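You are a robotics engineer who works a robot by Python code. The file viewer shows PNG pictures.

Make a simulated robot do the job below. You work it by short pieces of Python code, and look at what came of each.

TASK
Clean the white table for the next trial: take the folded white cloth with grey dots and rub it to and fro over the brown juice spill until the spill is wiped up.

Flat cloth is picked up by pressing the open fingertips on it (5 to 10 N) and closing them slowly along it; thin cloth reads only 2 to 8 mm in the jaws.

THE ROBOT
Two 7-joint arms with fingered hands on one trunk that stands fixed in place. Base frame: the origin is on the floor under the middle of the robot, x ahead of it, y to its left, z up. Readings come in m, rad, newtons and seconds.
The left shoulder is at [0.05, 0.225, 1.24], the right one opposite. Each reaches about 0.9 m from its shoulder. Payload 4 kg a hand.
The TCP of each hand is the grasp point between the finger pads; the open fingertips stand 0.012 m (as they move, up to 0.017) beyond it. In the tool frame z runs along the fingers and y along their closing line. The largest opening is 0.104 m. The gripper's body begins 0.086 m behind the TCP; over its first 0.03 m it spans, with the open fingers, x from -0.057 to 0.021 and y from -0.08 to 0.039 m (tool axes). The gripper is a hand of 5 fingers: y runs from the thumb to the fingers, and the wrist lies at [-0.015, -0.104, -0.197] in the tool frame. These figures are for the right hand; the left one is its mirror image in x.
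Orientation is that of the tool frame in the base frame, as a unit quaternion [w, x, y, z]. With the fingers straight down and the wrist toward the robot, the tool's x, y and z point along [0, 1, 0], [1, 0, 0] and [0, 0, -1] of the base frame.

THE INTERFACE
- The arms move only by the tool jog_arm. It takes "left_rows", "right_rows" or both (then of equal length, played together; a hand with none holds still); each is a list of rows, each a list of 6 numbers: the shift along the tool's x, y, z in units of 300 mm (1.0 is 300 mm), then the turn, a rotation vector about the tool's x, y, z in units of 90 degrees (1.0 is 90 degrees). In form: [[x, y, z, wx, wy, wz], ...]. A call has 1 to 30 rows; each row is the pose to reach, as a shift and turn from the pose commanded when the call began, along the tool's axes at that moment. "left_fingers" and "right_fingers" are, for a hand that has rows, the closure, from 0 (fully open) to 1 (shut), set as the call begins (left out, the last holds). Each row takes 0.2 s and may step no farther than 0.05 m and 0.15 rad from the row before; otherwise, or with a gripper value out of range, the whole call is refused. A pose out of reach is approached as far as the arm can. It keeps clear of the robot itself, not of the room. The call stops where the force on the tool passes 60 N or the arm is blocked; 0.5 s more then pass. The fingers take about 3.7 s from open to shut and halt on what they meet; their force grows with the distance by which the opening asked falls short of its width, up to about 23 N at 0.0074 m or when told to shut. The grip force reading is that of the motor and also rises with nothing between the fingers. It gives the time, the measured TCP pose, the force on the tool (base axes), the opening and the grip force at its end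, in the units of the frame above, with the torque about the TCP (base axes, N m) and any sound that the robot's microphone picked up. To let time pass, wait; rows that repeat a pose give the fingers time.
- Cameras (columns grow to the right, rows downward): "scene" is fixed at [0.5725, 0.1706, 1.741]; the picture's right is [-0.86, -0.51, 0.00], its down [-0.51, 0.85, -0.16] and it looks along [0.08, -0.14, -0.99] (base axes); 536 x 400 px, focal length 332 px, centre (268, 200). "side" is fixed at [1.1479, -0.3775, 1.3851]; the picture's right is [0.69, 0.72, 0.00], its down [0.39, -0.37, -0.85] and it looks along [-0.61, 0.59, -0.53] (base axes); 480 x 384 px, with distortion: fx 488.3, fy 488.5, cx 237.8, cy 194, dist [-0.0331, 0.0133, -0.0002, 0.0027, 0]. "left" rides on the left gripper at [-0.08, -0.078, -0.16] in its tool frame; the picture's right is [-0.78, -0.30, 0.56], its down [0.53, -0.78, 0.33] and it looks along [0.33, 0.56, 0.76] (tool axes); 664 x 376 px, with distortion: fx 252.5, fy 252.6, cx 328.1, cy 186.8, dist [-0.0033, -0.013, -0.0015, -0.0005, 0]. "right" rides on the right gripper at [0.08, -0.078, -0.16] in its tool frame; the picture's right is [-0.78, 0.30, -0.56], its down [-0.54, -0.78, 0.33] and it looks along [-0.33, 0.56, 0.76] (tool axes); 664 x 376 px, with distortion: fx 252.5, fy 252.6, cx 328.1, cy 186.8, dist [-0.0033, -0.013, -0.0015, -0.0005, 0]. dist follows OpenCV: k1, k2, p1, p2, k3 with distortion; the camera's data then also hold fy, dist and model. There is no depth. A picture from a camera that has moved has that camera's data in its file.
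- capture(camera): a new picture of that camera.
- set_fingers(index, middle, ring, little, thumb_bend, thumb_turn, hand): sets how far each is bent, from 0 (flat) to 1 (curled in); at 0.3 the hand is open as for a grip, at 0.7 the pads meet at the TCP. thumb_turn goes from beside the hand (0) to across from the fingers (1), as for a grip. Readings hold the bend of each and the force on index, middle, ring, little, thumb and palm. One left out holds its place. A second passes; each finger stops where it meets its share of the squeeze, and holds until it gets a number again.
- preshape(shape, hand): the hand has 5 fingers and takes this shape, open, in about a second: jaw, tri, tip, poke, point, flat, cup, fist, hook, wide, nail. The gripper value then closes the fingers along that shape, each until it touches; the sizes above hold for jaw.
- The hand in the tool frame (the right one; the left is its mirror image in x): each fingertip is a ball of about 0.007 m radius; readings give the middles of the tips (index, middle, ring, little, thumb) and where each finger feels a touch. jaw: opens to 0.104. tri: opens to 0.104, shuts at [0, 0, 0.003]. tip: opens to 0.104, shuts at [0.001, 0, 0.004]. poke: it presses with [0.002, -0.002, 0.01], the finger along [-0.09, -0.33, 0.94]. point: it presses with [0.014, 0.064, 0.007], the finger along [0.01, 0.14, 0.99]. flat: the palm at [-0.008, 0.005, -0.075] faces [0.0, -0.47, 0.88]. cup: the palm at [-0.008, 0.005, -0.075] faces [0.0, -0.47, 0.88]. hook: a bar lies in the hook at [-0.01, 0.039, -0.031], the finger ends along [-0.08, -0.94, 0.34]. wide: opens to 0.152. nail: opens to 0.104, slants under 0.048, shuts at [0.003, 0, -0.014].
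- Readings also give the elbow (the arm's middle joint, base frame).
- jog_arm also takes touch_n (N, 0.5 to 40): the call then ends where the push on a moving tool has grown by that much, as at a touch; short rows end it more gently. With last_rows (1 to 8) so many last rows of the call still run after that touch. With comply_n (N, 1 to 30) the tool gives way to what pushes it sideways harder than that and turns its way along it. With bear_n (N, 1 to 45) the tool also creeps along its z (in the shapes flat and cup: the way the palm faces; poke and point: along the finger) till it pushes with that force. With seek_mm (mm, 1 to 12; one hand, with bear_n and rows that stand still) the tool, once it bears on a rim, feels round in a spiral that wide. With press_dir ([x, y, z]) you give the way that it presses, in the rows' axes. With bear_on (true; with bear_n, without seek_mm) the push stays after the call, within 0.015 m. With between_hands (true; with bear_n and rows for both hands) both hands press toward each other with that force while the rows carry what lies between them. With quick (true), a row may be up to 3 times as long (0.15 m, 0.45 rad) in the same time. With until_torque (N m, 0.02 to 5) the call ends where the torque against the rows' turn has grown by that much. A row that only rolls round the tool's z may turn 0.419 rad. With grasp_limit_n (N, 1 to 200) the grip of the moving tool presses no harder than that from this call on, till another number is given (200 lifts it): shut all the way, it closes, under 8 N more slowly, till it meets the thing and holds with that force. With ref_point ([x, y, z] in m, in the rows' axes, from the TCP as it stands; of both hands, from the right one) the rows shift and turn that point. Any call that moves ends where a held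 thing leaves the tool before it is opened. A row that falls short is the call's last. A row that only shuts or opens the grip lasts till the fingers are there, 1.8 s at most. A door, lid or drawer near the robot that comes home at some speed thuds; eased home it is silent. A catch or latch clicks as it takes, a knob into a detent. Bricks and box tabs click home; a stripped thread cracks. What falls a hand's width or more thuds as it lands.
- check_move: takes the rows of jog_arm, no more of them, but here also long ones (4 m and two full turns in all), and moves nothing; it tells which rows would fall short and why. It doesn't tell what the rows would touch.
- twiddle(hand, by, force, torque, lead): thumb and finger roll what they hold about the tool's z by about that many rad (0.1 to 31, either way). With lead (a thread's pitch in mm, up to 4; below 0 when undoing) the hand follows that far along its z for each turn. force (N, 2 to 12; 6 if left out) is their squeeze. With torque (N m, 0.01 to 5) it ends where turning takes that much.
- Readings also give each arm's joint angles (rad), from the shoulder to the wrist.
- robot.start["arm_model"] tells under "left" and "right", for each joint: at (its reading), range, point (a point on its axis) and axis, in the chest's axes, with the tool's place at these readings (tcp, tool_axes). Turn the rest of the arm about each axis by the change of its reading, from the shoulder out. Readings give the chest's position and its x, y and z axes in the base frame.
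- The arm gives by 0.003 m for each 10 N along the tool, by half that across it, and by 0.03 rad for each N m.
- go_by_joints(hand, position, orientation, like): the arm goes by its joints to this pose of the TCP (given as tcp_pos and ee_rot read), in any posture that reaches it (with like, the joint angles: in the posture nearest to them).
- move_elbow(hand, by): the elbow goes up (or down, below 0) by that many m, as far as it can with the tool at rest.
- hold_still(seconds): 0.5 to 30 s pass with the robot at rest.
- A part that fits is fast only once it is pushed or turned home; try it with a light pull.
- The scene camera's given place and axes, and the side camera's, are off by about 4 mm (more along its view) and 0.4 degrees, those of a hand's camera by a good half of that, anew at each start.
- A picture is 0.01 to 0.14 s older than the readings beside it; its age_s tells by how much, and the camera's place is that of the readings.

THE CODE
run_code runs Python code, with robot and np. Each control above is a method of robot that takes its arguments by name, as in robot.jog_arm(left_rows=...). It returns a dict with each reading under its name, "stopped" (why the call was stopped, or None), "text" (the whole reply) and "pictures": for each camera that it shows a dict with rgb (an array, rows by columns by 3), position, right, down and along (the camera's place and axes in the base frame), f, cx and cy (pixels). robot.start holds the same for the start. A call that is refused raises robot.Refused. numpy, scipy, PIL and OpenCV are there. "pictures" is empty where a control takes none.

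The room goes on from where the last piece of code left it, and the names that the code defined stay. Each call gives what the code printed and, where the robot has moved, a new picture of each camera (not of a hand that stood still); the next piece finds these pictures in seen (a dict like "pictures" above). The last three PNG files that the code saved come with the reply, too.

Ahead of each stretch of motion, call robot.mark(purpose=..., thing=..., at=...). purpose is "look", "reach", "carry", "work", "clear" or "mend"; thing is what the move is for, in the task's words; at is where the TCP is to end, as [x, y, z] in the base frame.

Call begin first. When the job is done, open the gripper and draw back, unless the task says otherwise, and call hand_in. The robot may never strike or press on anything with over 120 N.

Request:
begin()

```text
The code runs in /workdir/runs/start0.
clock: 0.0
left_tcp_pos: [0.4906, 0.341, 1.0888]
left_ee_rot: [0.001, 0.652, 0.758, 0.0]
left_wrist_force: [-0.5, 0.4, 0.4]
left_ft_torque: [0.0, 0.02, 0.04]
left_width: 0.1038
left_gripper_force: 0.1
left_shape: jaw
left_bend: [0.3, 0.3, 0.3, 0.3, 0.3, 0.97]
left_finger forces: [0.0, 0.1, 0.0, 0.0, 0.0, 0.0]
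left_fingertips: [[-0.0062, 0.0576, 0.0029], [0.0119, 0.0597, 0.0044], [0.0284, 0.0596, 0.0007], [0.0435, 0.0572, -0.0191], [-0.0003, -0.0596, 0.0025]]
left_joint angles: [0.757, 1.161, -0.452, 2.155, 0.99, -1.604, 0.831]
left_elbow: [0.1635, 0.5416, 1.1433]
right_tcp_pos: [0.5889, -0.1692, 1.0408]
right_ee_rot: [0.001, 0.652, 0.758, -0.001]
right_wrist_force: [0.6, -0.4, -0.8]
right_ft_torque: [-0.01, 0.01, 0.0]
right_width: 0.1036
right_gripper_force: 0.0
right_shape: jaw
right_bend: [0.3, 0.3, 0.3, 0.3, 0.3, 0.97]
right_finger forces: [0.0, 0.0, 0.1, 0.1, 0.0, 0.0]
right_fingertips: [[0.0058, 0.0581, 0.003], [-0.0116, 0.0589, 0.0044], [-0.0282, 0.0602, -0.0006], [-0.0437, 0.0567, -0.019], [0.0001, -0.0588, 0.0021]]
right_joint angles: [0.942, 0.618, -0.724, 1.861, 0.726, -1.595, 0.639]
right_elbow: [0.2991, -0.4136, 1.0801]
chest position: [-0.0001, -0.0003, 1.2407]
chest axes: [[1.0, 0.0, 0.0], [0.0, 1.0, 0.0], [0.0, 0.0, 1.0]]
at 0 s; pictures: scene, right, left, side
```

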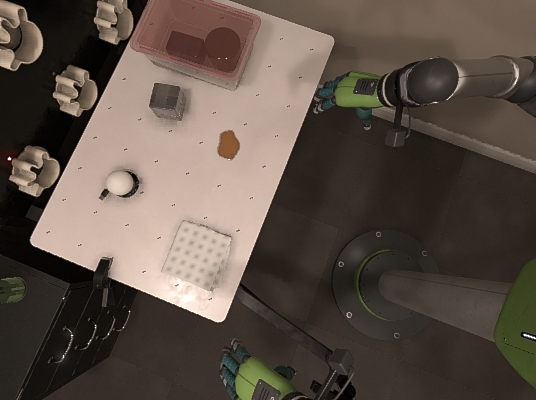

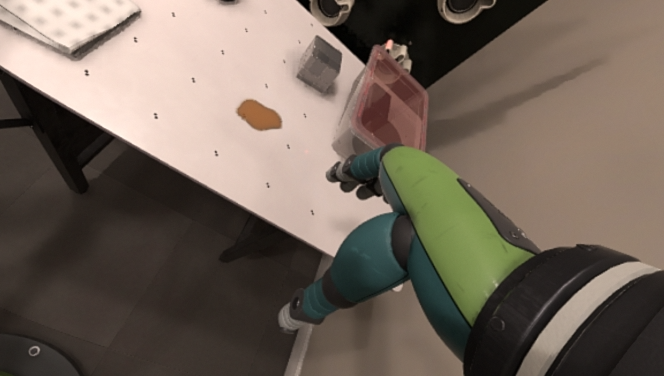

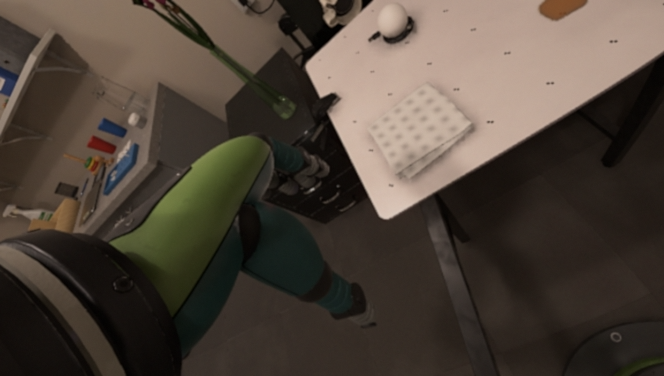

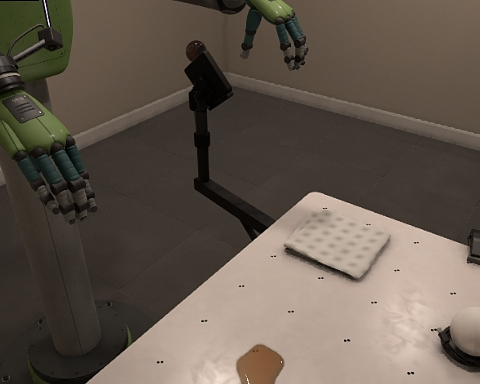

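```python
from PIL import Image
import cv2
S=robot.start
print(S.keys())
for k,p in S['pictures'].items():
    print(k,{a:(b if a!='rgb' else b.shape) for a,b in p.items()})
    Image.fromarray(p['rgb']).save(f'start_{k}.png')
print(S['arm_model'])
def up(p,box,s,name):
    im=Image.fromarray(p['rgb']).crop(box); im=im.resize((im.width*s,im.height*s),Image.BICUBIC); im.save(name)
P=S['pictures']
up(P['scene'],(20,0,350,340),3,'a.png')
up(P['side'],(220,170,480,384),4,'b.png')
up(P['left'],(290,0,664,230),3,'c.png')
```

```text
dict_keys(['stopped', 'text', 'clock', 'left_tcp_pos', 'left_ee_rot', 'left_wrist_force', 'left_ft_torque', 'left_width', 'left_gripper_force', 'left_shape', 'left_bend', 'left_finger forces', 'left_fingertips', 'left_joint angles', 'left_elbow', 'right_tcp_pos', 'right_ee_rot', 'right_wrist_force', 'right_ft_torque', 'right_width', 'right_gripper_force', 'right_shape', 'right_bend', 'right_finger forces', 'right_fingertips', 'right_joint angles', 'right_elbow', 'chest position', 'chest axes', 'pictures', 'arm_model'])
scene {'position': array([0.5725, 0.1706, 1.741 ]), 'right': array([-0.859, -0.512,  0.   ]), 'down': array([-0.5055,  0.8481, -0.1587]), 'along': array([ 0.0813, -0.1363, -0.9873]), 'f': 332.3, 'cx': 268.0, 'cy': 200.0, 'age_s': 0.087, 'rgb': (400, 536, 3)}
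right {'position': array([ 0.5005, -0.1019,  1.2015]), 'right': array([ 0.4075, -0.7231,  0.5577]), 'down': array([-0.6878, -0.6448, -0.3334]), 'along': array([ 0.6006, -0.2477, -0.7602]), 'f': 252.5, 'cx': 328.1, 'cy': 186.8, 'fy': 252.6, 'dist': array([-0.0033, -0.013 , -0.0015, -0.0005,  0.    ]), 'model': 'radial', 'age_s': 0.075, 'rgb': (376, 664, 3)}
left {'position': array([0.4262, 0.2509, 1.2488]), 'right': array([-0.1749, -0.8119, -0.5571]), 'down': array([-0.8478,  0.412 , -0.3342]), 'along': array([ 0.5007,  0.4138, -0.7603]), 'f': 252.5, 'cx': 328.1, 'cy': 186.8, 'fy': 252.6, 'dist': array([-0.0033, -0.013 , -0.0015, -0.0005,  0.    ]), 'model': 'radial', 'age_s': 0.097, 'rgb': (376, 664, 3)}
side {'position': array([ 1.1479, -0.3775,  1.3851]), 'right': array([0.6937, 0.7203, 0.    ]), 'down': array([ 0.3851, -0.3708, -0.8451]), 'along': array([-0.6087,  0.5862, -0.5346]), 'f': 488.3, 'cx': 237.8, 'cy': 194.0, 'fy': 488.5, 'dist': array([-0.0331,  0.0133, -0.0002,  0.0027,  0.    ]), 'model': 'radial', 'age_s': 0.081, 'rgb': (384, 480, 3)}
{'left': {'at': [0.75835, 1.16099, -0.45256, 2.15618, 0.9889, -1.60378, 0.83043], 'range': [[-1.15192, 2.96706], [-0.40143, 2.56563], [-2.56563, 2.56563], [0.03491, 2.51327], [-2.86234, 2.86234], [-2.00713, 2.00713], [-3.00197, 3.00197]], 'point': [[0.05, 0.155, 0.0], [0.05, 0.225, 0.0], [0.0788, 0.3213, -0.0304], [0.1645, 0.5425, -0.0947], [0.2451, 0.4871, -0.0502], [0.3848, 0.3408, 0.0469], [0.4176, 0.3457, 0.003]], 'axis': [[0.0, -1.0, 0.0], [0.726, 0.0, 0.6877], [-0.2739, -0.9172, 0.2892], [0.2499, -0.3583, -0.8996], [-0.6228, 0.6519, -0.4326], [-0.4821, -0.7552, -0.444], [-0.5953, -0.0895, 0.7985]], 'slides': [False, False, False, False, False, False, False], 'tcp': [0.4904, 0.3415, -0.1503], 'tool_axes': [[-0.1493, 0.9888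, -0.0005], [0.9888, 0.1493, 0.0002], [0.0003, -0.0004, -1.0]]}, 'right': {'at': [0.94248, 0.61732, -0.72361, 1.86087, 0.72553, -1.59506, 0.63949], 'range': [[-1.15192, 2.96706], [-0.40143, 2.56563], [-2.56563, 2.56563], [0.03491, 2.51327], [-2.86234, 2.86234], [-2.00713, 2.00713], [-3.00197, 3.00197]], 'point': [[0.05, -0.155, 0.0], [0.05, -0.225, 0.0], [0.1193, -0.2858, -0.0503], [0.2959, -0.4168, -0.1601], [0.3689, -0.3527, -0.1141], [0.4879, -0.1994, -0.0014], [0.5206, -0.1945, -0.0453]], 'axis': [[0.0, -1.0, 0.0], [-0.5878, 0.0, -0.809], [0.6597, -0.5789, -0.4793], [0.0382, -0.6111, 0.7907], [0.5305, 0.6829, 0.5022], [0.5905, -0.7227, 0.3591], [0.5951, 0.0895, -0.7987]], 'slides': [False, False, False, False, False, False, False], 'tcp': [0.589, -0.1691, -0.1987], 'tool_axes': [[-0.1485, 0.9889, 0.0001], [0.9889, 0.1485, 0.0], [-0.0001, 0.0001, -1.0]]}}
at 0 s; pictures: a.png, b.png, c.png
```

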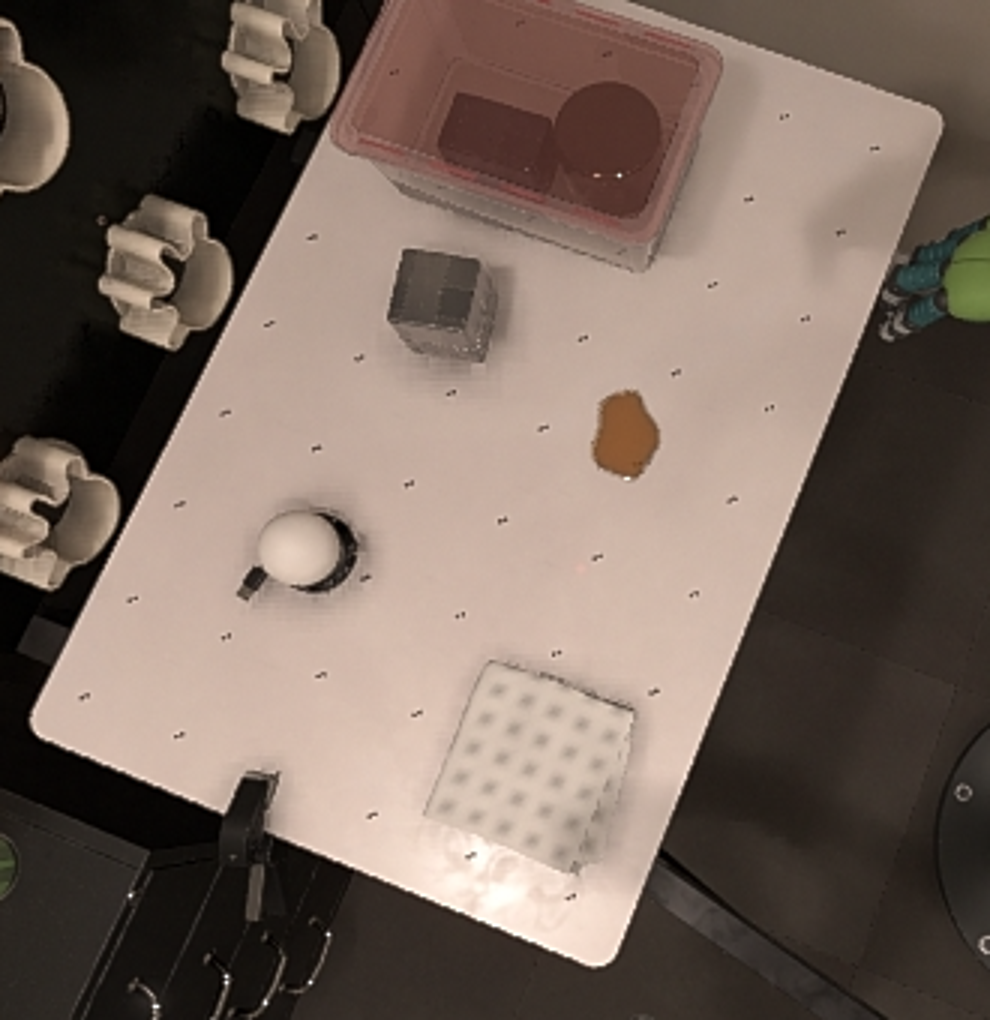

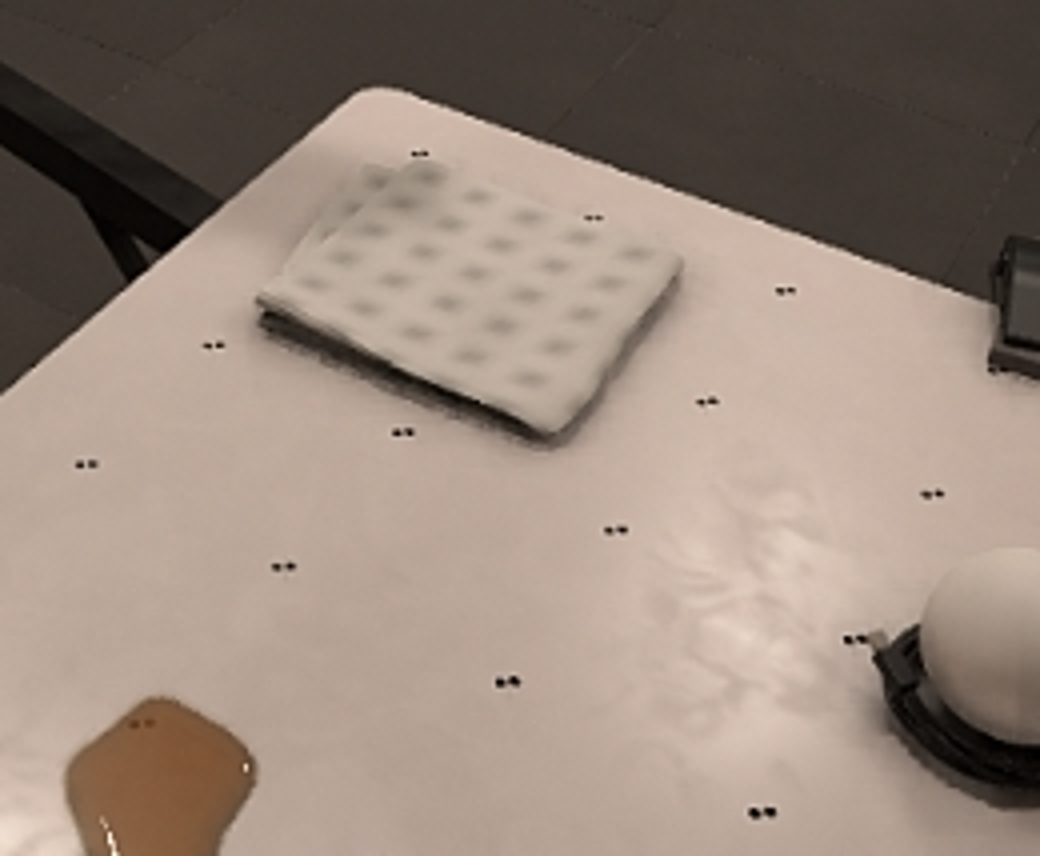

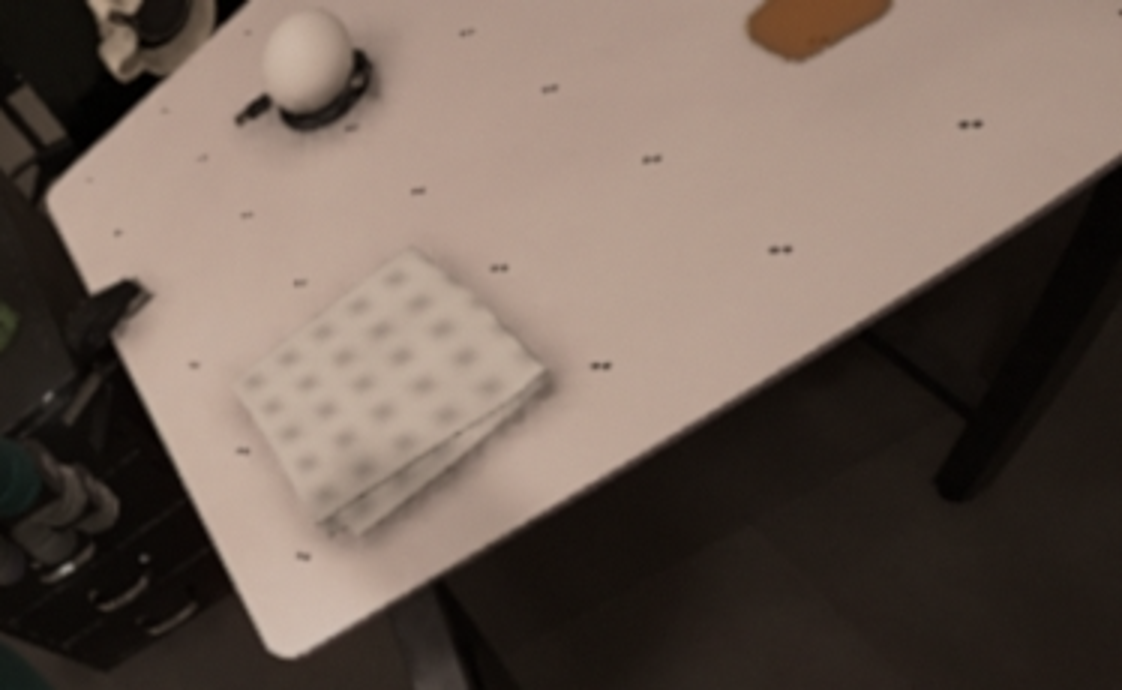

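```python
def ray(p,u,v):
    K=np.array([[p['f'],0,p['cx']],[0,p.get('fy',p['f']),p['cy']],[0,0,1]])
    d=p.get('dist',np.zeros(5))
    x,y=cv2.undistortPoints(np.array([[[u,v]]],float),K,np.array(d,float))[0,0]
    r=x*np.array(p['right'])+y*np.array(p['down'])+np.array(p['along'])
    return np.array(p['position']),r/np.linalg.norm(r)
def tri(obs):
    A=np.zeros((3,3));b=np.zeros(3);rs=[ray(*o) for o in obs]
    for o,r in rs:
        M=np.eye(3)-np.outer(r,r);A+=M;b+=M@o
    X=np.linalg.solve(A,b)
    return X,[round(float(np.linalg.norm(np.cross(X-o,r))),4) for o,r in rs]
def onz(p,u,v,z):
    o,r=ray(p,u,v);return o+r*(z-o[2])/r[2]
def proj(p,X):
    X=np.atleast_2d(X)-np.array(p['position'])
    c=np.stack([X@p['right'],X@p['down'],X@p['along']],1)
    K=np.array([[p['f'],0,p['cx']],[0,p.get('fy',p['f']),p['cy']],[0,0,1]])
    return cv2.projectPoints(c,np.zeros(3),np.zeros(3),K,np.array(p.get('dist',np.zeros(5)),float))[0][:,0]
np.set_printoptions(precision=4,suppress=True)
a=lambda u,v:(P['scene'],20+(u+.5)/3-.5,(v+.5)/3-.5)
b=lambda u,v:(P['side'],220+(u+.5)/4-.5,170+(v+.5)/4-.5)
c=lambda u,v:(P['left'],290+(u+.5)/3-.5,(v+.5)/3-.5)
for n,o in dict(m1=[a(654,692),b(213,345),c(600,366)],m2=[a(556,653),b(403,432),c(499,268)],m3=[a(571,897),b(419,153),c(303,556)],m4=[a(694,594),b(86,464),c(780,250)],m5=[a(597,557),b(284,567),c(652,159)],m6=[a(502,520),b(508,682),c(549,89)],m7=[a(417,713),b(707,402),c(300,283)],m8=[a(372,815),b(785,291),c(194,365)],
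  c1=[a(634,713),b(257,299),c(545,368)],c2=[a(489,662),b(553,432),c(411,249)],c3=[a(425,816),b(682,260),c(235,385)],c4=[a(577,873),b(425,162),c(318,522)]).items():
    print(n,*tri(o))
```

```text
m1 [0.6835 0.1589 0.8041] [0.0047, 0.002, 0.0037]
m2 [0.7819 0.1747 0.8044] [0.0044, 0.0021, 0.0034]
m3 [0.6514 0.3553 0.8045] [0.0055, 0.0023, 0.0041]
m4 [0.6996 0.0603 0.804 ] [0.0047, 0.0021, 0.0034]
m5 [0.798  0.0763 0.8039] [0.0045, 0.0022, 0.0034]
m6 [0.8962 0.0924 0.804 ] [0.0045, 0.0022, 0.0034]
m7 [0.8638 0.2886 0.804 ] [0.0048, 0.0024, 0.0036]
m8 [0.8475 0.3869 0.8045] [0.0053, 0.0024, 0.0039]
c1 [0.6877 0.1847 0.8202] [0.0051, 0.0023, 0.0046]
c2 [0.8303 0.214  0.8106] [0.0048, 0.0029, 0.003]
c3 [0.8035 0.3611 0.8116] [0.0054, 0.0033, 0.0037]
c4 [0.6626 0.3363 0.8137] [0.011, 0.0066, 0.0056]
at 0 s; pictures: none, as the robot has not moved
```

```python
from PIL import ImageDraw
ZT=0.804
def ortho(p,z=ZT,x0=0.55,x1=1.15,y0=-0.4,y1=0.5,s=1000,grid=True):
    # picture up = +x, picture left = +y
    W=int(round((y1-y0)*s));H=int(round((x1-x0)*s))
    ys=y1-(np.arange(W)+.5)/s;xs=x1-(np.arange(H)+.5)/s
    Y,X=np.meshgrid(ys,xs)
    uv=proj(p,np.stack([X.ravel(),Y.ravel(),np.full(X.size,z)],1)).reshape(H,W,2).astype(np.float32)
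    im=Image.fromarray(cv2.remap(p['rgb'],uv[...,0],uv[...,1],cv2.INTER_CUBIC))
    if grid:
        d=ImageDraw.Draw(im,'RGBA')
        for x in np.arange(np.ceil(x0*20)/20,x1,0.05):
            d.line([(0,(x1-x)*s),(W,(x1-x)*s)],fill=(0,0,255,50));d.text((2,(x1-x)*s),f'{x:.2f}',fill=(0,255,255))
        for y in np.arange(np.ceil(y0*20)/20,y1,0.05):
            d.line([((y1-y)*s,0),((y1-y)*s,H)],fill=(0,0,255,50));d.text(((y1-y)*s,2),f'{y:.2f}',fill=(0,255,255))
    return im
ortho(P['scene']).save('a.png');ortho(P['right']).save('b.png');ortho(P['left']).save('c.png')
```

```text
at 0 s; pictures: a.png, b.png, c.png
```

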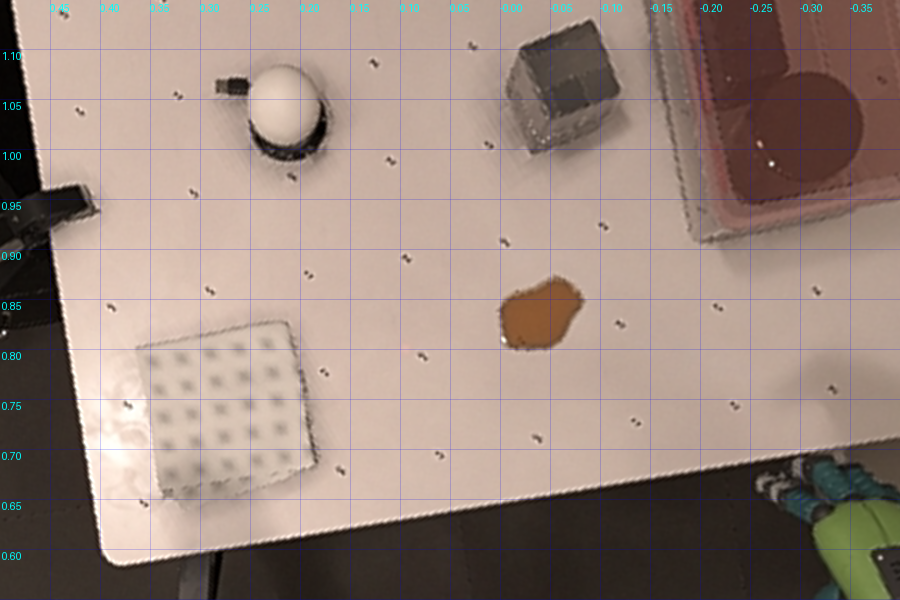

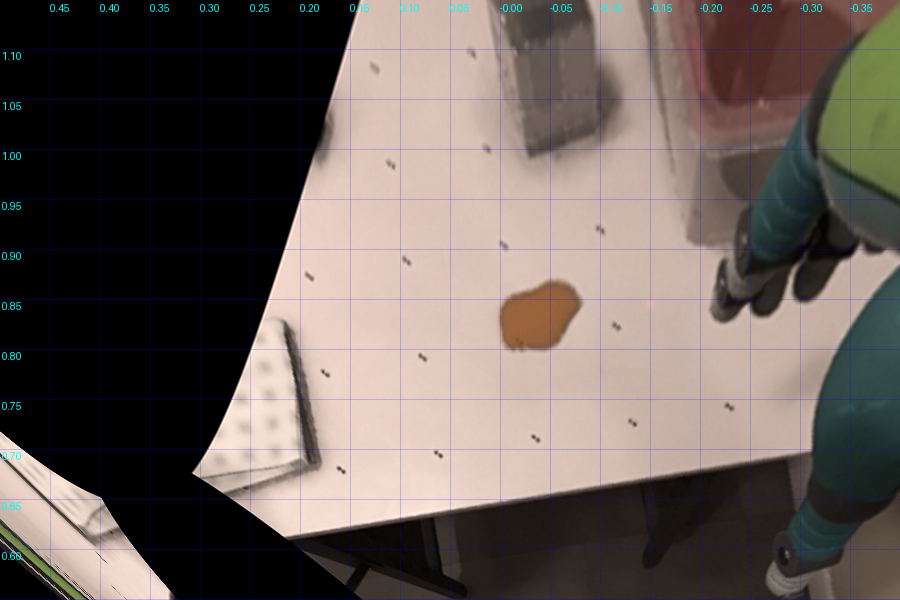

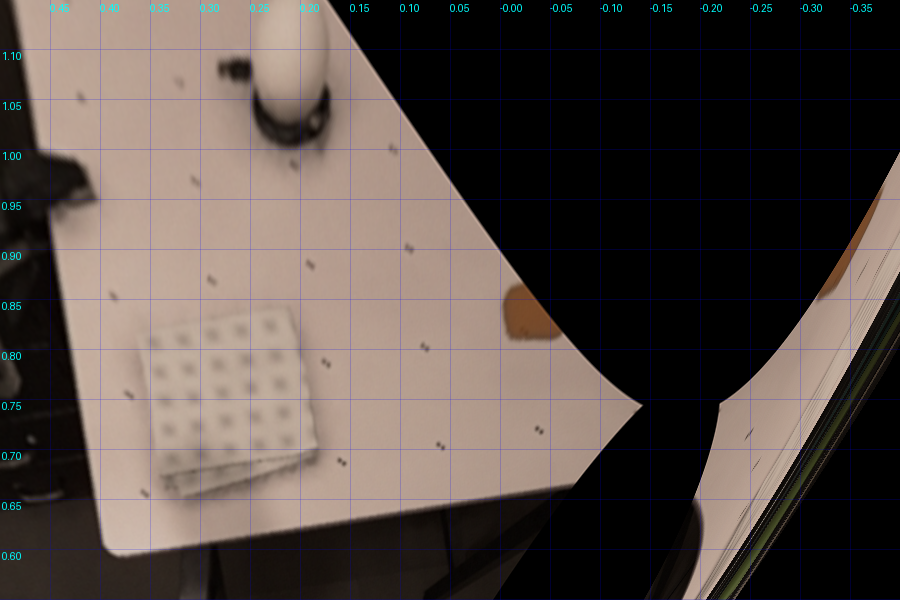

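```python
from scipy.spatial.transform import Rotation as Rot, Slerp
from scipy.optimize import least_squares, minimize
AM=S['arm_model'];CH=np.array([0,0,1.24])
def fk(hand,q,full=False):
    m=AM[hand];R=np.eye(3);t=np.zeros(3);pts=[]
    for i in range(7):
        ax=np.array(m['axis'][i]);ax/=np.linalg.norm(ax);pt=np.array(m['point'][i])
        pts.append(R@pt+t+CH)
        Ri=Rot.from_rotvec(ax*(q[i]-m['at'][i])).as_matrix()
        t=t+R@(pt-Ri@pt);R=R@Ri
    p=R@np.array(m['tcp'])+t+CH;Rt=R@np.array(m['tool_axes']).T
    return (p,Rt,np.array(pts)) if full else (p,Rt)
for e in [0.035,0.1,0.2,0.3,0.4,0.5,0.7,1.0]:
    q=np.array(AM['left']['at']);q[3]=e
    p,R,pts=fk('left',q,True);print(e,np.linalg.norm(pts[5]-pts[1]),np.linalg.norm(p-pts[5]))
def q2R(q): return Rot.from_quat([q[1],q[2],q[3],q[0]]).as_matrix()
def R2q(R):
    x,y,z,w=Rot.from_matrix(R).as_quat();return [w,x,y,z]
R0=np.array([[0,1,0],[1,0,0],[0,0,-1.]]).T
def ori(yaw,pitch=0,roll=0):
    # yaw about base z; pitch>0: fingers swing forward (away from the wrist)
    return Rot.from_euler('z',yaw,degrees=True).as_matrix()@Rot.from_euler('y',-pitch,degrees=True).as_matrix()@Rot.from_euler('x',roll,degrees=True).as_matrix()@R0
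def row(p0,Ra,p,R):
    return list(Ra.T@(np.array(p)-p0)/0.3)+list(Rot.from_matrix(Ra.T@R).as_rotvec()/(np.pi/2))
cur={h:(np.array(S[h+'_tcp_pos']),q2R(S[h+'_ee_rot'])) for h in ['left','right']}
def chk(h,p,R):
    r=robot.check_move(**{h+'_rows':[row(*cur[h],p,R)]});return r['text']
print(chk('left',[0.745,0.272,0.82],ori(10)))
for pit in [0,20,35]:
    print('L',pit,chk('left',[0.835,-0.04,0.82],ori(-18,pit)))
    print('R',pit,chk('right',[0.835,-0.04,0.82],ori(13,pit)))
```

```text
0.035 0.6805187699600933 0.22369552968264708
0.1 0.6810753037252479 0.223695529682647
0.2 0.680528155848553 0.22369552968264705
0.3 0.6782815138950262 0.22369552968264683
0.4 0.674341007998667 0.22369552968264705
0.5 0.6687165136301373 0.22369552968264694
0.7 0.6524761342387326 0.22369552968264692
1.0 0.615973164892304 0.22369552968264708
every row is in reach
left fingertips at the last pose, as now bent (base frame): [[0.803, 0.277, 0.817], [0.801, 0.294, 0.816], [0.799, 0.311, 0.82], [0.793, 0.325, 0.839], [0.686, 0.262, 0.819]]
L 0 left hand would fall short: row 1 (row 1: joint 4 at its end (1 is at the shoulder); short by 0.085 m and 0.07 rad; no clear posture reaches the last pose from here)
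left fingertips at the last pose, as now bent (base frame): [[0.888, -0.063, 0.817], [0.894, -0.047, 0.816], [0.9, -0.031, 0.82], [0.902, -0.016, 0.839], [0.778, -0.021, 0.818]]
R 0 right hand would fall short: row 1 (row 1: the arm is stretched; short by 0.062 m and 0.017 rad; no clear posture reaches the last pose from here)
right fingertips at the last pose, as now bent (base frame): [[0.89, -0.021, 0.818], [0.895, -0.037, 0.817], [0.899, -0.054, 0.821], [0.9, -0.069, 0.84], [0.778, -0.053, 0.819]]
L 20 left hand would fall short: row 1 (row 1: the arm is stretched; short by 0.04 m and 0.035 rad; no clear posture reaches the last pose from here)
left fingertips at the last pose, as now bent (base frame): [[0.885, -0.062, 0.837], [0.892, -0.047, 0.836], [0.897, -0.03, 0.841], [0.892, -0.013, 0.857], [0.782, -0.022, 0.798]]
R 20 right hand would fall short: row 1 (row 1: the arm is stretched; short by 0.016 m and 0.017 rad; no clear posture reaches the last pose from here)
right fingertips at the last pose, as now bent (base frame): [[0.888, -0.021, 0.838], [0.893, -0.038, 0.837], [0.895, -0.054, 0.841], [0.891, -0.071, 0.858], [0.782, -0.052, 0.799]]
L 35 left hand would fall short: row 1 (row 1: the arm is stretched; short by 0.031 m and 0.035 rad; no clear posture reaches the last pose from here)
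left fingertips at the last pose, as now bent (base frame): [[0.879, -0.06, 0.851], [0.886, -0.045, 0.851], [0.89, -0.028, 0.854], [0.882, -0.01, 0.868], [0.789, -0.025, 0.785]]
R 35 right hand would fall short: row 1 (row 1: the arm is stretched; short by 0.008 m and 0.017 rad; no clear posture reaches the last pose from here)
right fingertips at the last pose, as now bent (base frame): [[0.882, -0.023, 0.852], [0.887, -0.039, 0.851], [0.889, -0.056, 0.855], [0.88, -0.073, 0.869], [0.789, -0.05, 0.785]]
at 0 s; pictures: scene, side
```

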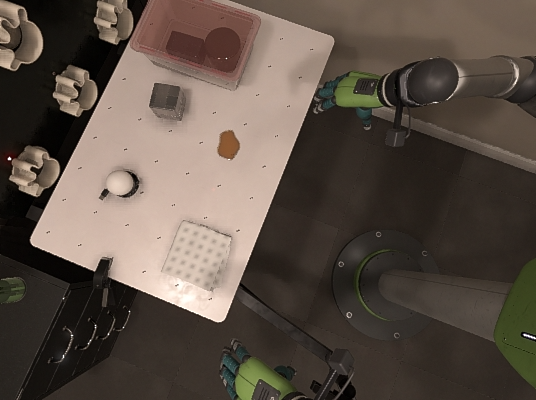

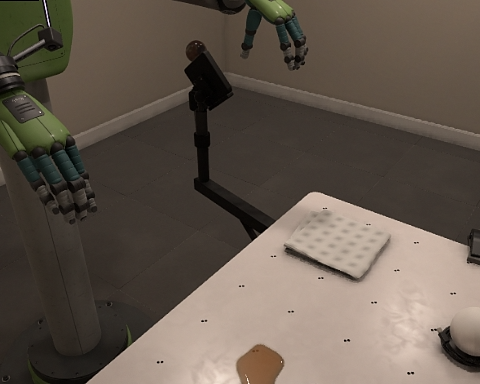

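```python
up(P['scene'],(200,260,400,400),5,'a.png')
up(P['side'],(140,0,340,260),4,'b.png')
im=(np.clip((P['left']['rgb']/255.)**0.55,0,1)*255).astype(np.uint8);Image.fromarray(im).resize((1328,752),Image.BICUBIC).save('c.png')
print(proj(P['scene'],P['left']['position']),proj(P['side'],P['left']['position']))
for z in [0.7,0.8,0.9,0.95,1.0,1.05,1.1]:
    X=onz(P['side'],196,41,z);print(z,X,proj(P['scene'],X),proj(P['left'],X))
```

```text
[[328.6738 357.9803]] [[211.6169 -24.1814]]
0.7 [-0.8634  1.2545  0.7   ] [[563.369  988.1051]] [[  35310.6854 -208527.0521]]
0.8 [-0.5698  1.0163  0.8   ] [[520.7158 865.6056]] [[  19544.1676 -127583.3437]]
0.9 [-0.2762  0.7781  0.9   ] [[472.7326 727.7985]] [[  7213.2083 -57634.2908]]
0.95 [-0.1295  0.659   0.95  ] [[446.42  652.229]] [[  3167.4428 -30907.608 ]]
1.0 [0.0173 0.5399 1.    ] [[418.3538 571.6234]] [[   872.9452 -12117.5667]]
1.05 [0.1641 0.4208 1.05  ] [[388.3527 485.4607]] [[  204.3531 -2156.8332]]
1.1 [0.3109 0.3016 1.1   ] [[356.2095 393.1458]] [[445.8641 507.2825]]
at 0 s; pictures: a.png, b.png, c.png
```

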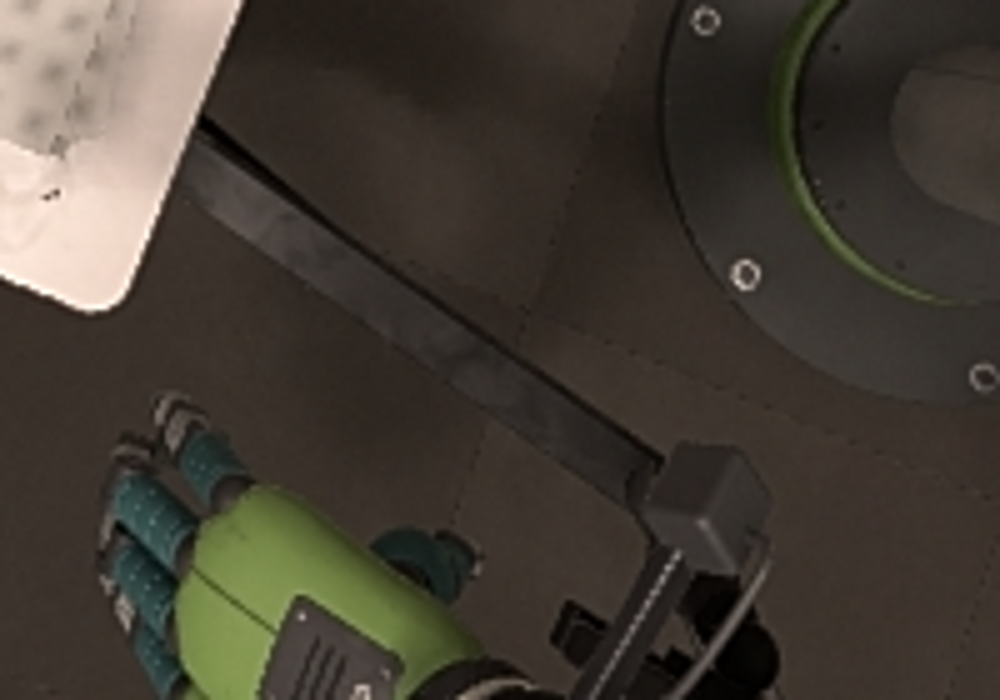

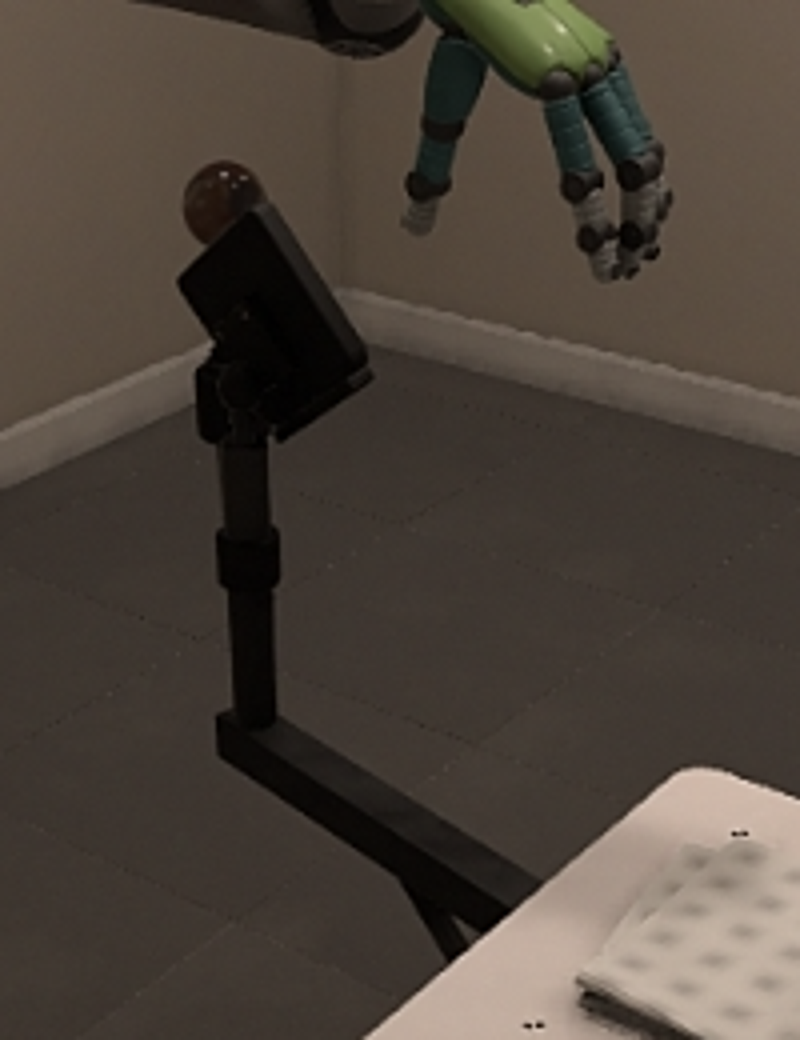

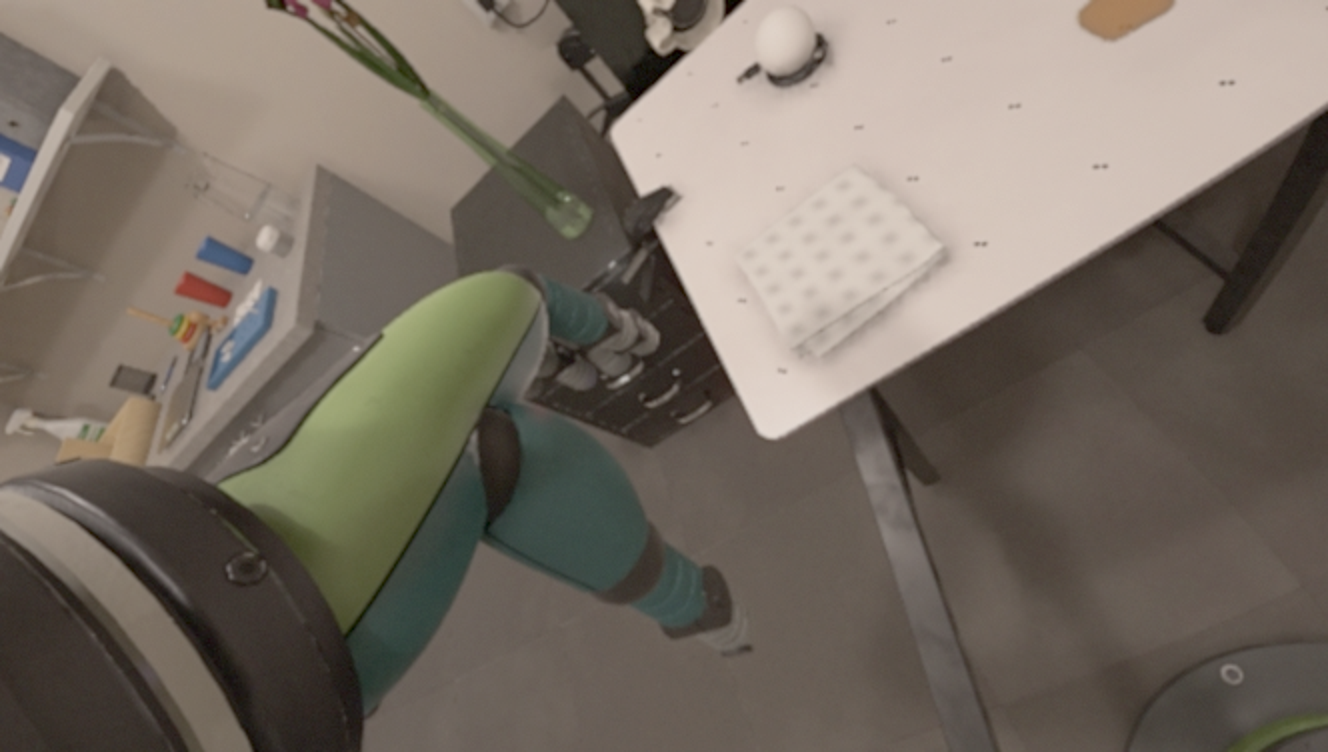

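```python
def avg(cam,n=6):
    ps=[robot.capture(camera=cam)['pictures'][cam] for i in range(n)]
    p=dict(ps[-1]);p['rgb']=np.mean([x['rgb'] for x in ps],0).round().astype(np.uint8);return p
def upg(p,box,s,name,g=0.45):
    im=(np.clip((p['rgb']/255.)**g*1.3,0,1)*255).astype(np.uint8)
    im=Image.fromarray(im).crop(box); im=im.resize((im.width*s,im.height*s),Image.BICUBIC); im.save(name)
A0={k:avg(k,4) for k in ['scene','side']}
upg(A0['scene'],(290,330,380,400),10,'a.png')
upg(A0['side'],(160,30,260,130),9,'b.png')
a=lambda u,v:(P['scene'],200+(u+.5)/5-.5,260+(v+.5)/5-.5)
b=lambda u,v:(P['side'],140+(u+.5)/4-.5,(v+.5)/4-.5)
print(tri([a(742,655),b(224,202)]))
print(tri([a(655,490),b(255,718)]))
```

```text
(array([0.3135, 0.3053, 1.0795]), [0.0061, 0.0061])
(array([0.2669, 0.3368, 0.7178]), [0.0041, 0.0041])
at 0 s; pictures: a.png, b.png
```

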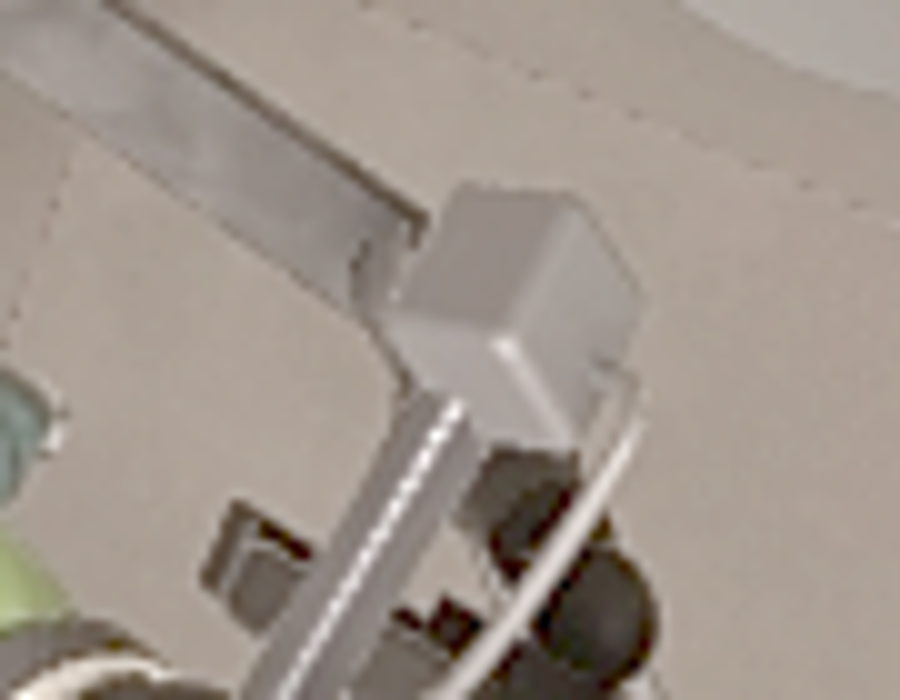

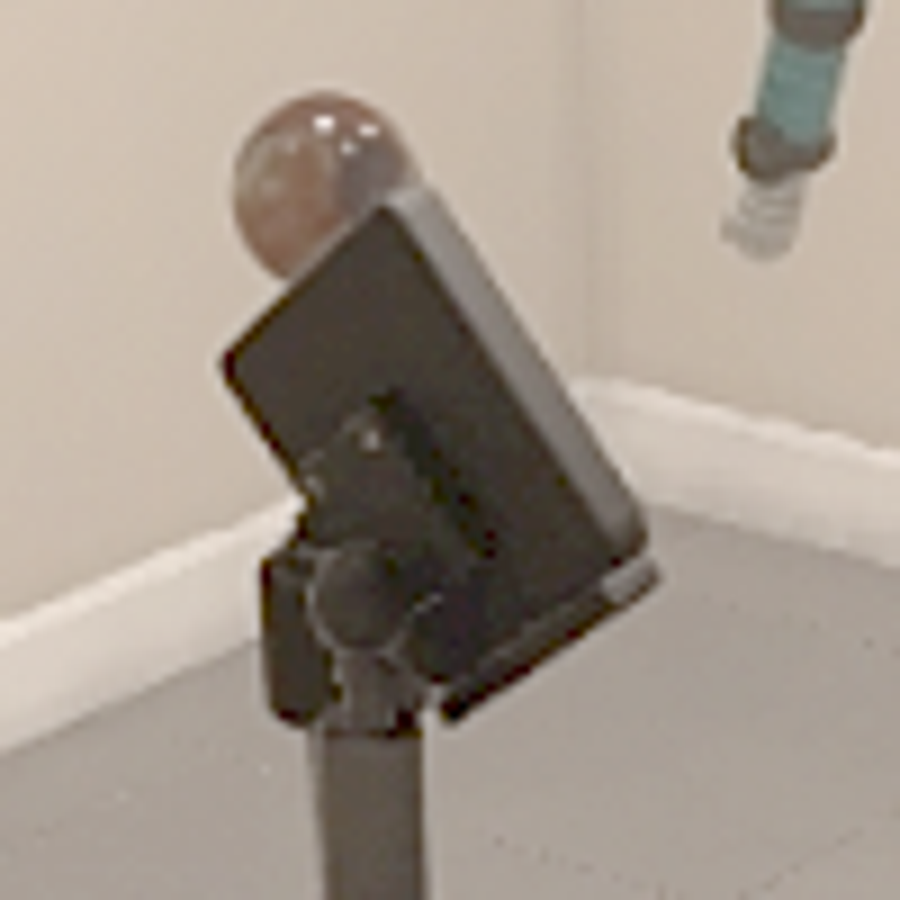

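```python
SH={'left':np.array([.05,.225,1.24]),'right':np.array([.05,-.225,1.24])}
def swivel(hand,pts):
    n=pts[5]-pts[1];n/=np.linalg.norm(n);o=np.cross([0,0,1],n);o/=np.linalg.norm(o);u=np.cross(n,o)
    if hand=='right':o=-o
    e=pts[3]-pts[1];return np.degrees(np.arctan2(e@u,e@o))
def ik(hand,p,R,sw,q0=None):
    rg=np.array(AM[hand]['range']);q0=np.array(AM[hand]['at'] if q0 is None else q0)
    def f(q):
        pp,RR,pts=fk(hand,q,True)
        return np.r_[pp-p,0.3*Rot.from_matrix(R.T@RR).as_rotvec(),0.001*(swivel(hand,pts)-sw)]
    r=least_squares(f,np.clip(q0,rg[:,0]+1e-3,rg[:,1]-1e-3),bounds=(rg[:,0],rg[:,1]));return r.x,np.linalg.norm(r.fun)
# stand: points along the side camera's rays, +-4 cm in depth round the post
ST=[]
for u,v in [(196,40),(189,43),(186,50),(203,43),(207,51),(219,70),(232,90),(184,70),(189,95)]:
    o,r=ray(P['side'],u,v);d=np.linalg.norm(np.array([.267,.337])-o[:2])/np.linalg.norm(r[:2])
    for dd in (-.04,0,.04,.07): ST.append(o+r*(d+dd))
ST=np.array(ST);print(ST[1::4])
def segd(a,b,X):
    t=np.clip((X-a)@(b-a)/((b-a)@(b-a)),0,1);return np.linalg.norm(X-(a+t[:,None]*(b-a)),axis=1).min()
def clear(q):
    p,R,pts=fk('left',q,True);return min(segd(pts[1],pts[3],ST),segd(pts[3],pts[5],ST),segd(pts[5],p,ST))
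q0=np.array(AM['left']['at']);print('now',swivel('left',fk('left',q0,True)[2]),clear(q0))
for nm,p,y in [('diag56',[.728,.246,.82],56),('al',[.725,.268,.82],11),('diag-34',[.72,.295,.82],-34)]:
    for sw in [-25,0,20,40,60]:
        q,e=ik('left',np.array(p),ori(y),sw)
        qp,e2=ik('left',np.array(p)+[0,0,.05],ori(y),sw)
        print(nm,sw,q.round(2),round(e,4),fk('left',q,True)[2][3],round(clear(q),3),'path',round(min(clear(q0+(qp-q0)*t) for t in np.linspace(0,1,30)),3))
r=robot.check_move(left_rows=[row(*cur['left'],[.728,.246,.82],ori(56))]);print(r.keys(),r['text'])
```

```text
[[0.2672 0.3372 1.0874]
 [0.257  0.3245 1.081 ]
 [0.2523 0.3184 1.0651]
 [0.2772 0.3494 1.0801]
 [0.2828 0.356  1.0615]
 [0.3005 0.3764 1.0159]
 [0.3211 0.399  0.966 ]
 [0.2478 0.3127 1.0181]
 [0.2531 0.3195 0.9558]]
now -24.86307041014953 0.14994989615451423
diag56 -25 [ 1.08  0.24 -1.16  0.73  0.39 -1.34  1.55] 0.0 [0.3573 0.2897 1.0842] 0.034 path 0.021
diag56 0 [ 1.23  0.27 -1.6   0.73  0.76 -1.25  1.69] 0.0 [0.373  0.2979 1.125 ] 0.058 path 0.059
diag56 20 [ 1.35  0.24 -1.96  0.73  1.05 -1.15  1.78] 0.0 [0.3845 0.2906 1.1581] 0.087 path 0.078
diag56 40 [ 1.46  0.18 -2.31  0.73  1.35 -1.03  1.83] 0.0 [0.3934 0.2718 1.1872] 0.115 path 0.083
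diag56 60 [ 1.52  0.11 -2.57  0.73  1.59 -0.94  1.84] 0.005 [0.3977 0.2514 1.204 ] 0.135 path 0.082
al -25 [ 0.96  0.5  -1.04  1.02  0.58 -0.95  0.77] 0.0 [0.3134 0.3774 1.0661] 0.012 path 0.032
al 0 [ 1.18  0.56 -1.54  1.02  0.82 -0.8   0.98] 0.0 [0.3353 0.3928 1.1246] 0.065 path 0.087
al 20 [ 1.37  0.53 -1.95  1.02  1.   -0.67  1.14] 0.0 [0.3543 0.3851 1.1719] 0.097 path 0.103
al 40 [ 1.53  0.44 -2.33  1.02  1.19 -0.51  1.29] 0.0 [0.3722 0.3605 1.2136] 0.123 path 0.104
al 60 [ 1.61  0.35 -2.57  1.02  1.32 -0.4   1.37] 0.0066 [0.3826 0.3355 1.2353] 0.139 path 0.097
diag-34 -25 [ 1.01  0.53 -0.98  0.75  1.42 -0.85 -0.65] 0.0 [0.3185 0.3869 1.0833] 0.029 path 0.05
diag-34 0 [ 1.18  0.58 -1.48  0.75  1.83 -0.68 -0.66] 0.0 [0.3311 0.4    1.125 ] 0.067 path 0.091
diag-34 20 [ 1.32  0.57 -1.88  0.75  2.24 -0.57 -0.76] 0.0 [0.3446 0.3967 1.1588] 0.093 path 0.104
diag-34 40 [ 1.45  0.51 -2.27  0.75  2.74 -0.49 -0.97] 0.0 [0.3594 0.3815 1.1885] 0.108 path 0.106
diag-34 60 [ 1.49  0.48 -2.39  0.76  2.86 -0.46 -1.  ] 0.0149 [0.3641 0.3752 1.1988] 0.114 path 0.106
dict_keys(['stopped', 'text', 'every row is in reach', 'left fingertips at the last pose, as now bent (base frame)', 'pictures']) every row is in reach
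left fingertips at the last pose, as now bent (base frame): [[0.765, 0.291, 0.817], [0.751, 0.302, 0.816], [0.738, 0.312, 0.821], [0.724, 0.318, 0.84], [0.694, 0.198, 0.818]]
at 0 s; pictures: scene, side
```

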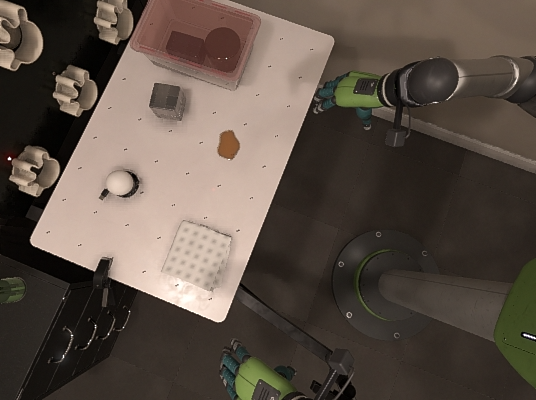

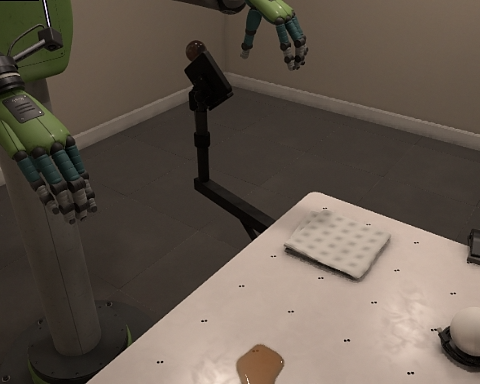

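```python
G=np.array([0.7275,0.246,0.825]);YG=54
for z in [0.87,0.89,0.91,0.94]:
  for sw in [35,45]:
    qp,e=ik('left',np.array([G[0],G[1],z]),ori(YG),sw)
    ts=np.linspace(0,1,21);cl=[clear(q0+(qp-q0)*t) for t in ts]
    print(z,sw,qp.round(2),round(e,4),round(min(cl),3),ts[np.argmin(cl)],round(cl[-1],3))
qp,e=ik('left',np.array([G[0],G[1],0.91]),ori(YG),42)
for t in np.linspace(0,1,11):
    p,R,pts=fk('left',q0+(qp-q0)*t,True);print(round(t,1),p,pts[3],pts[5],round(clear(q0+(qp-q0)*t),3))
up(P['scene'],(300,30,536,160),5,'a.png')
for X in fk('right',AM['right']['at'],True)[2]:print(proj(P['scene'],X))
```

```text
0.87 35 [ 1.55  0.26 -2.23  0.89  1.28 -1.11  1.82] 0.0 0.084 0.6000000000000001 0.133
0.87 45 [ 1.61  0.21 -2.4   0.89  1.43 -1.03  1.84] 0.0 0.085 0.55 0.148
0.89 35 [ 1.6   0.28 -2.23  0.93  1.29 -1.13  1.82] 0.0 0.09 0.45 0.142
0.89 45 [ 1.65  0.22 -2.4   0.93  1.44 -1.05  1.83] 0.0 0.09 0.45 0.158
0.91 35 [ 1.64  0.29 -2.23  0.97  1.31 -1.15  1.81] 0.0 0.093 0.45 0.152
0.91 45 [ 1.7   0.24 -2.4   0.97  1.45 -1.07  1.83] 0.0 0.094 0.45 0.167
0.94 35 [ 1.69  0.3  -2.23  1.01  1.33 -1.18  1.79] 0.0 0.099 0.35000000000000003 0.165
0.94 45 [ 1.76  0.25 -2.4   1.01  1.48 -1.1   1.81] 0.0 0.099 0.35000000000000003 0.18
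0.0 [0.4904 0.3415 1.0897] [0.1645 0.5425 1.1453] [0.3848 0.3408 1.2869] 0.15
0.1 [0.5123 0.301  1.0472] [0.1947 0.5262 1.1343] [0.4281 0.3245 1.2531] 0.128
0.2 [0.5292 0.2589 1.007 ] [0.2258 0.5072 1.1289] [0.4665 0.2989 1.2179] 0.109
0.3 [0.5418 0.2193 0.9689] [0.2565 0.4858 1.1294] [0.4989 0.2677 1.1831] 0.097
0.4 [0.5519 0.1868 0.9332] [0.2859 0.4623 1.1355] [0.5253 0.2349 1.15  ] 0.094
0.5 [0.5625 0.1651 0.9006] [0.313  0.4372 1.1469] [0.5468 0.2051 1.1201] 0.096
0.6 [0.5772 0.1568 0.8733] [0.3372 0.4108 1.1631] [0.5657 0.1817 1.0954] 0.098
0.7 [0.5995 0.1629 0.8552] [0.3576 0.3834 1.1835] [0.5843 0.1671 1.0783] 0.105
0.8 [0.632  0.1823 0.8512] [0.3738 0.3554 1.2074] [0.6049 0.1616 1.0723] 0.118
0.9 [0.6754 0.2118 0.8675] [0.3853 0.327  1.2341] [0.6284 0.1638 1.0808] 0.139
1.0 [0.7275 0.246  0.91  ] [0.392  0.2985 1.2628] [0.654  0.1703 1.1073] 0.163
[[679.9372 245.1674]]
[[695.7042 205.3344]]
[[631.4002 158.8817]]
[[519.8631  81.4314]]
[[490.26    77.8963]]
[[429.4234  82.1859]]
[[399.5287  88.2451]]
at 0 s; pictures: a.png
```

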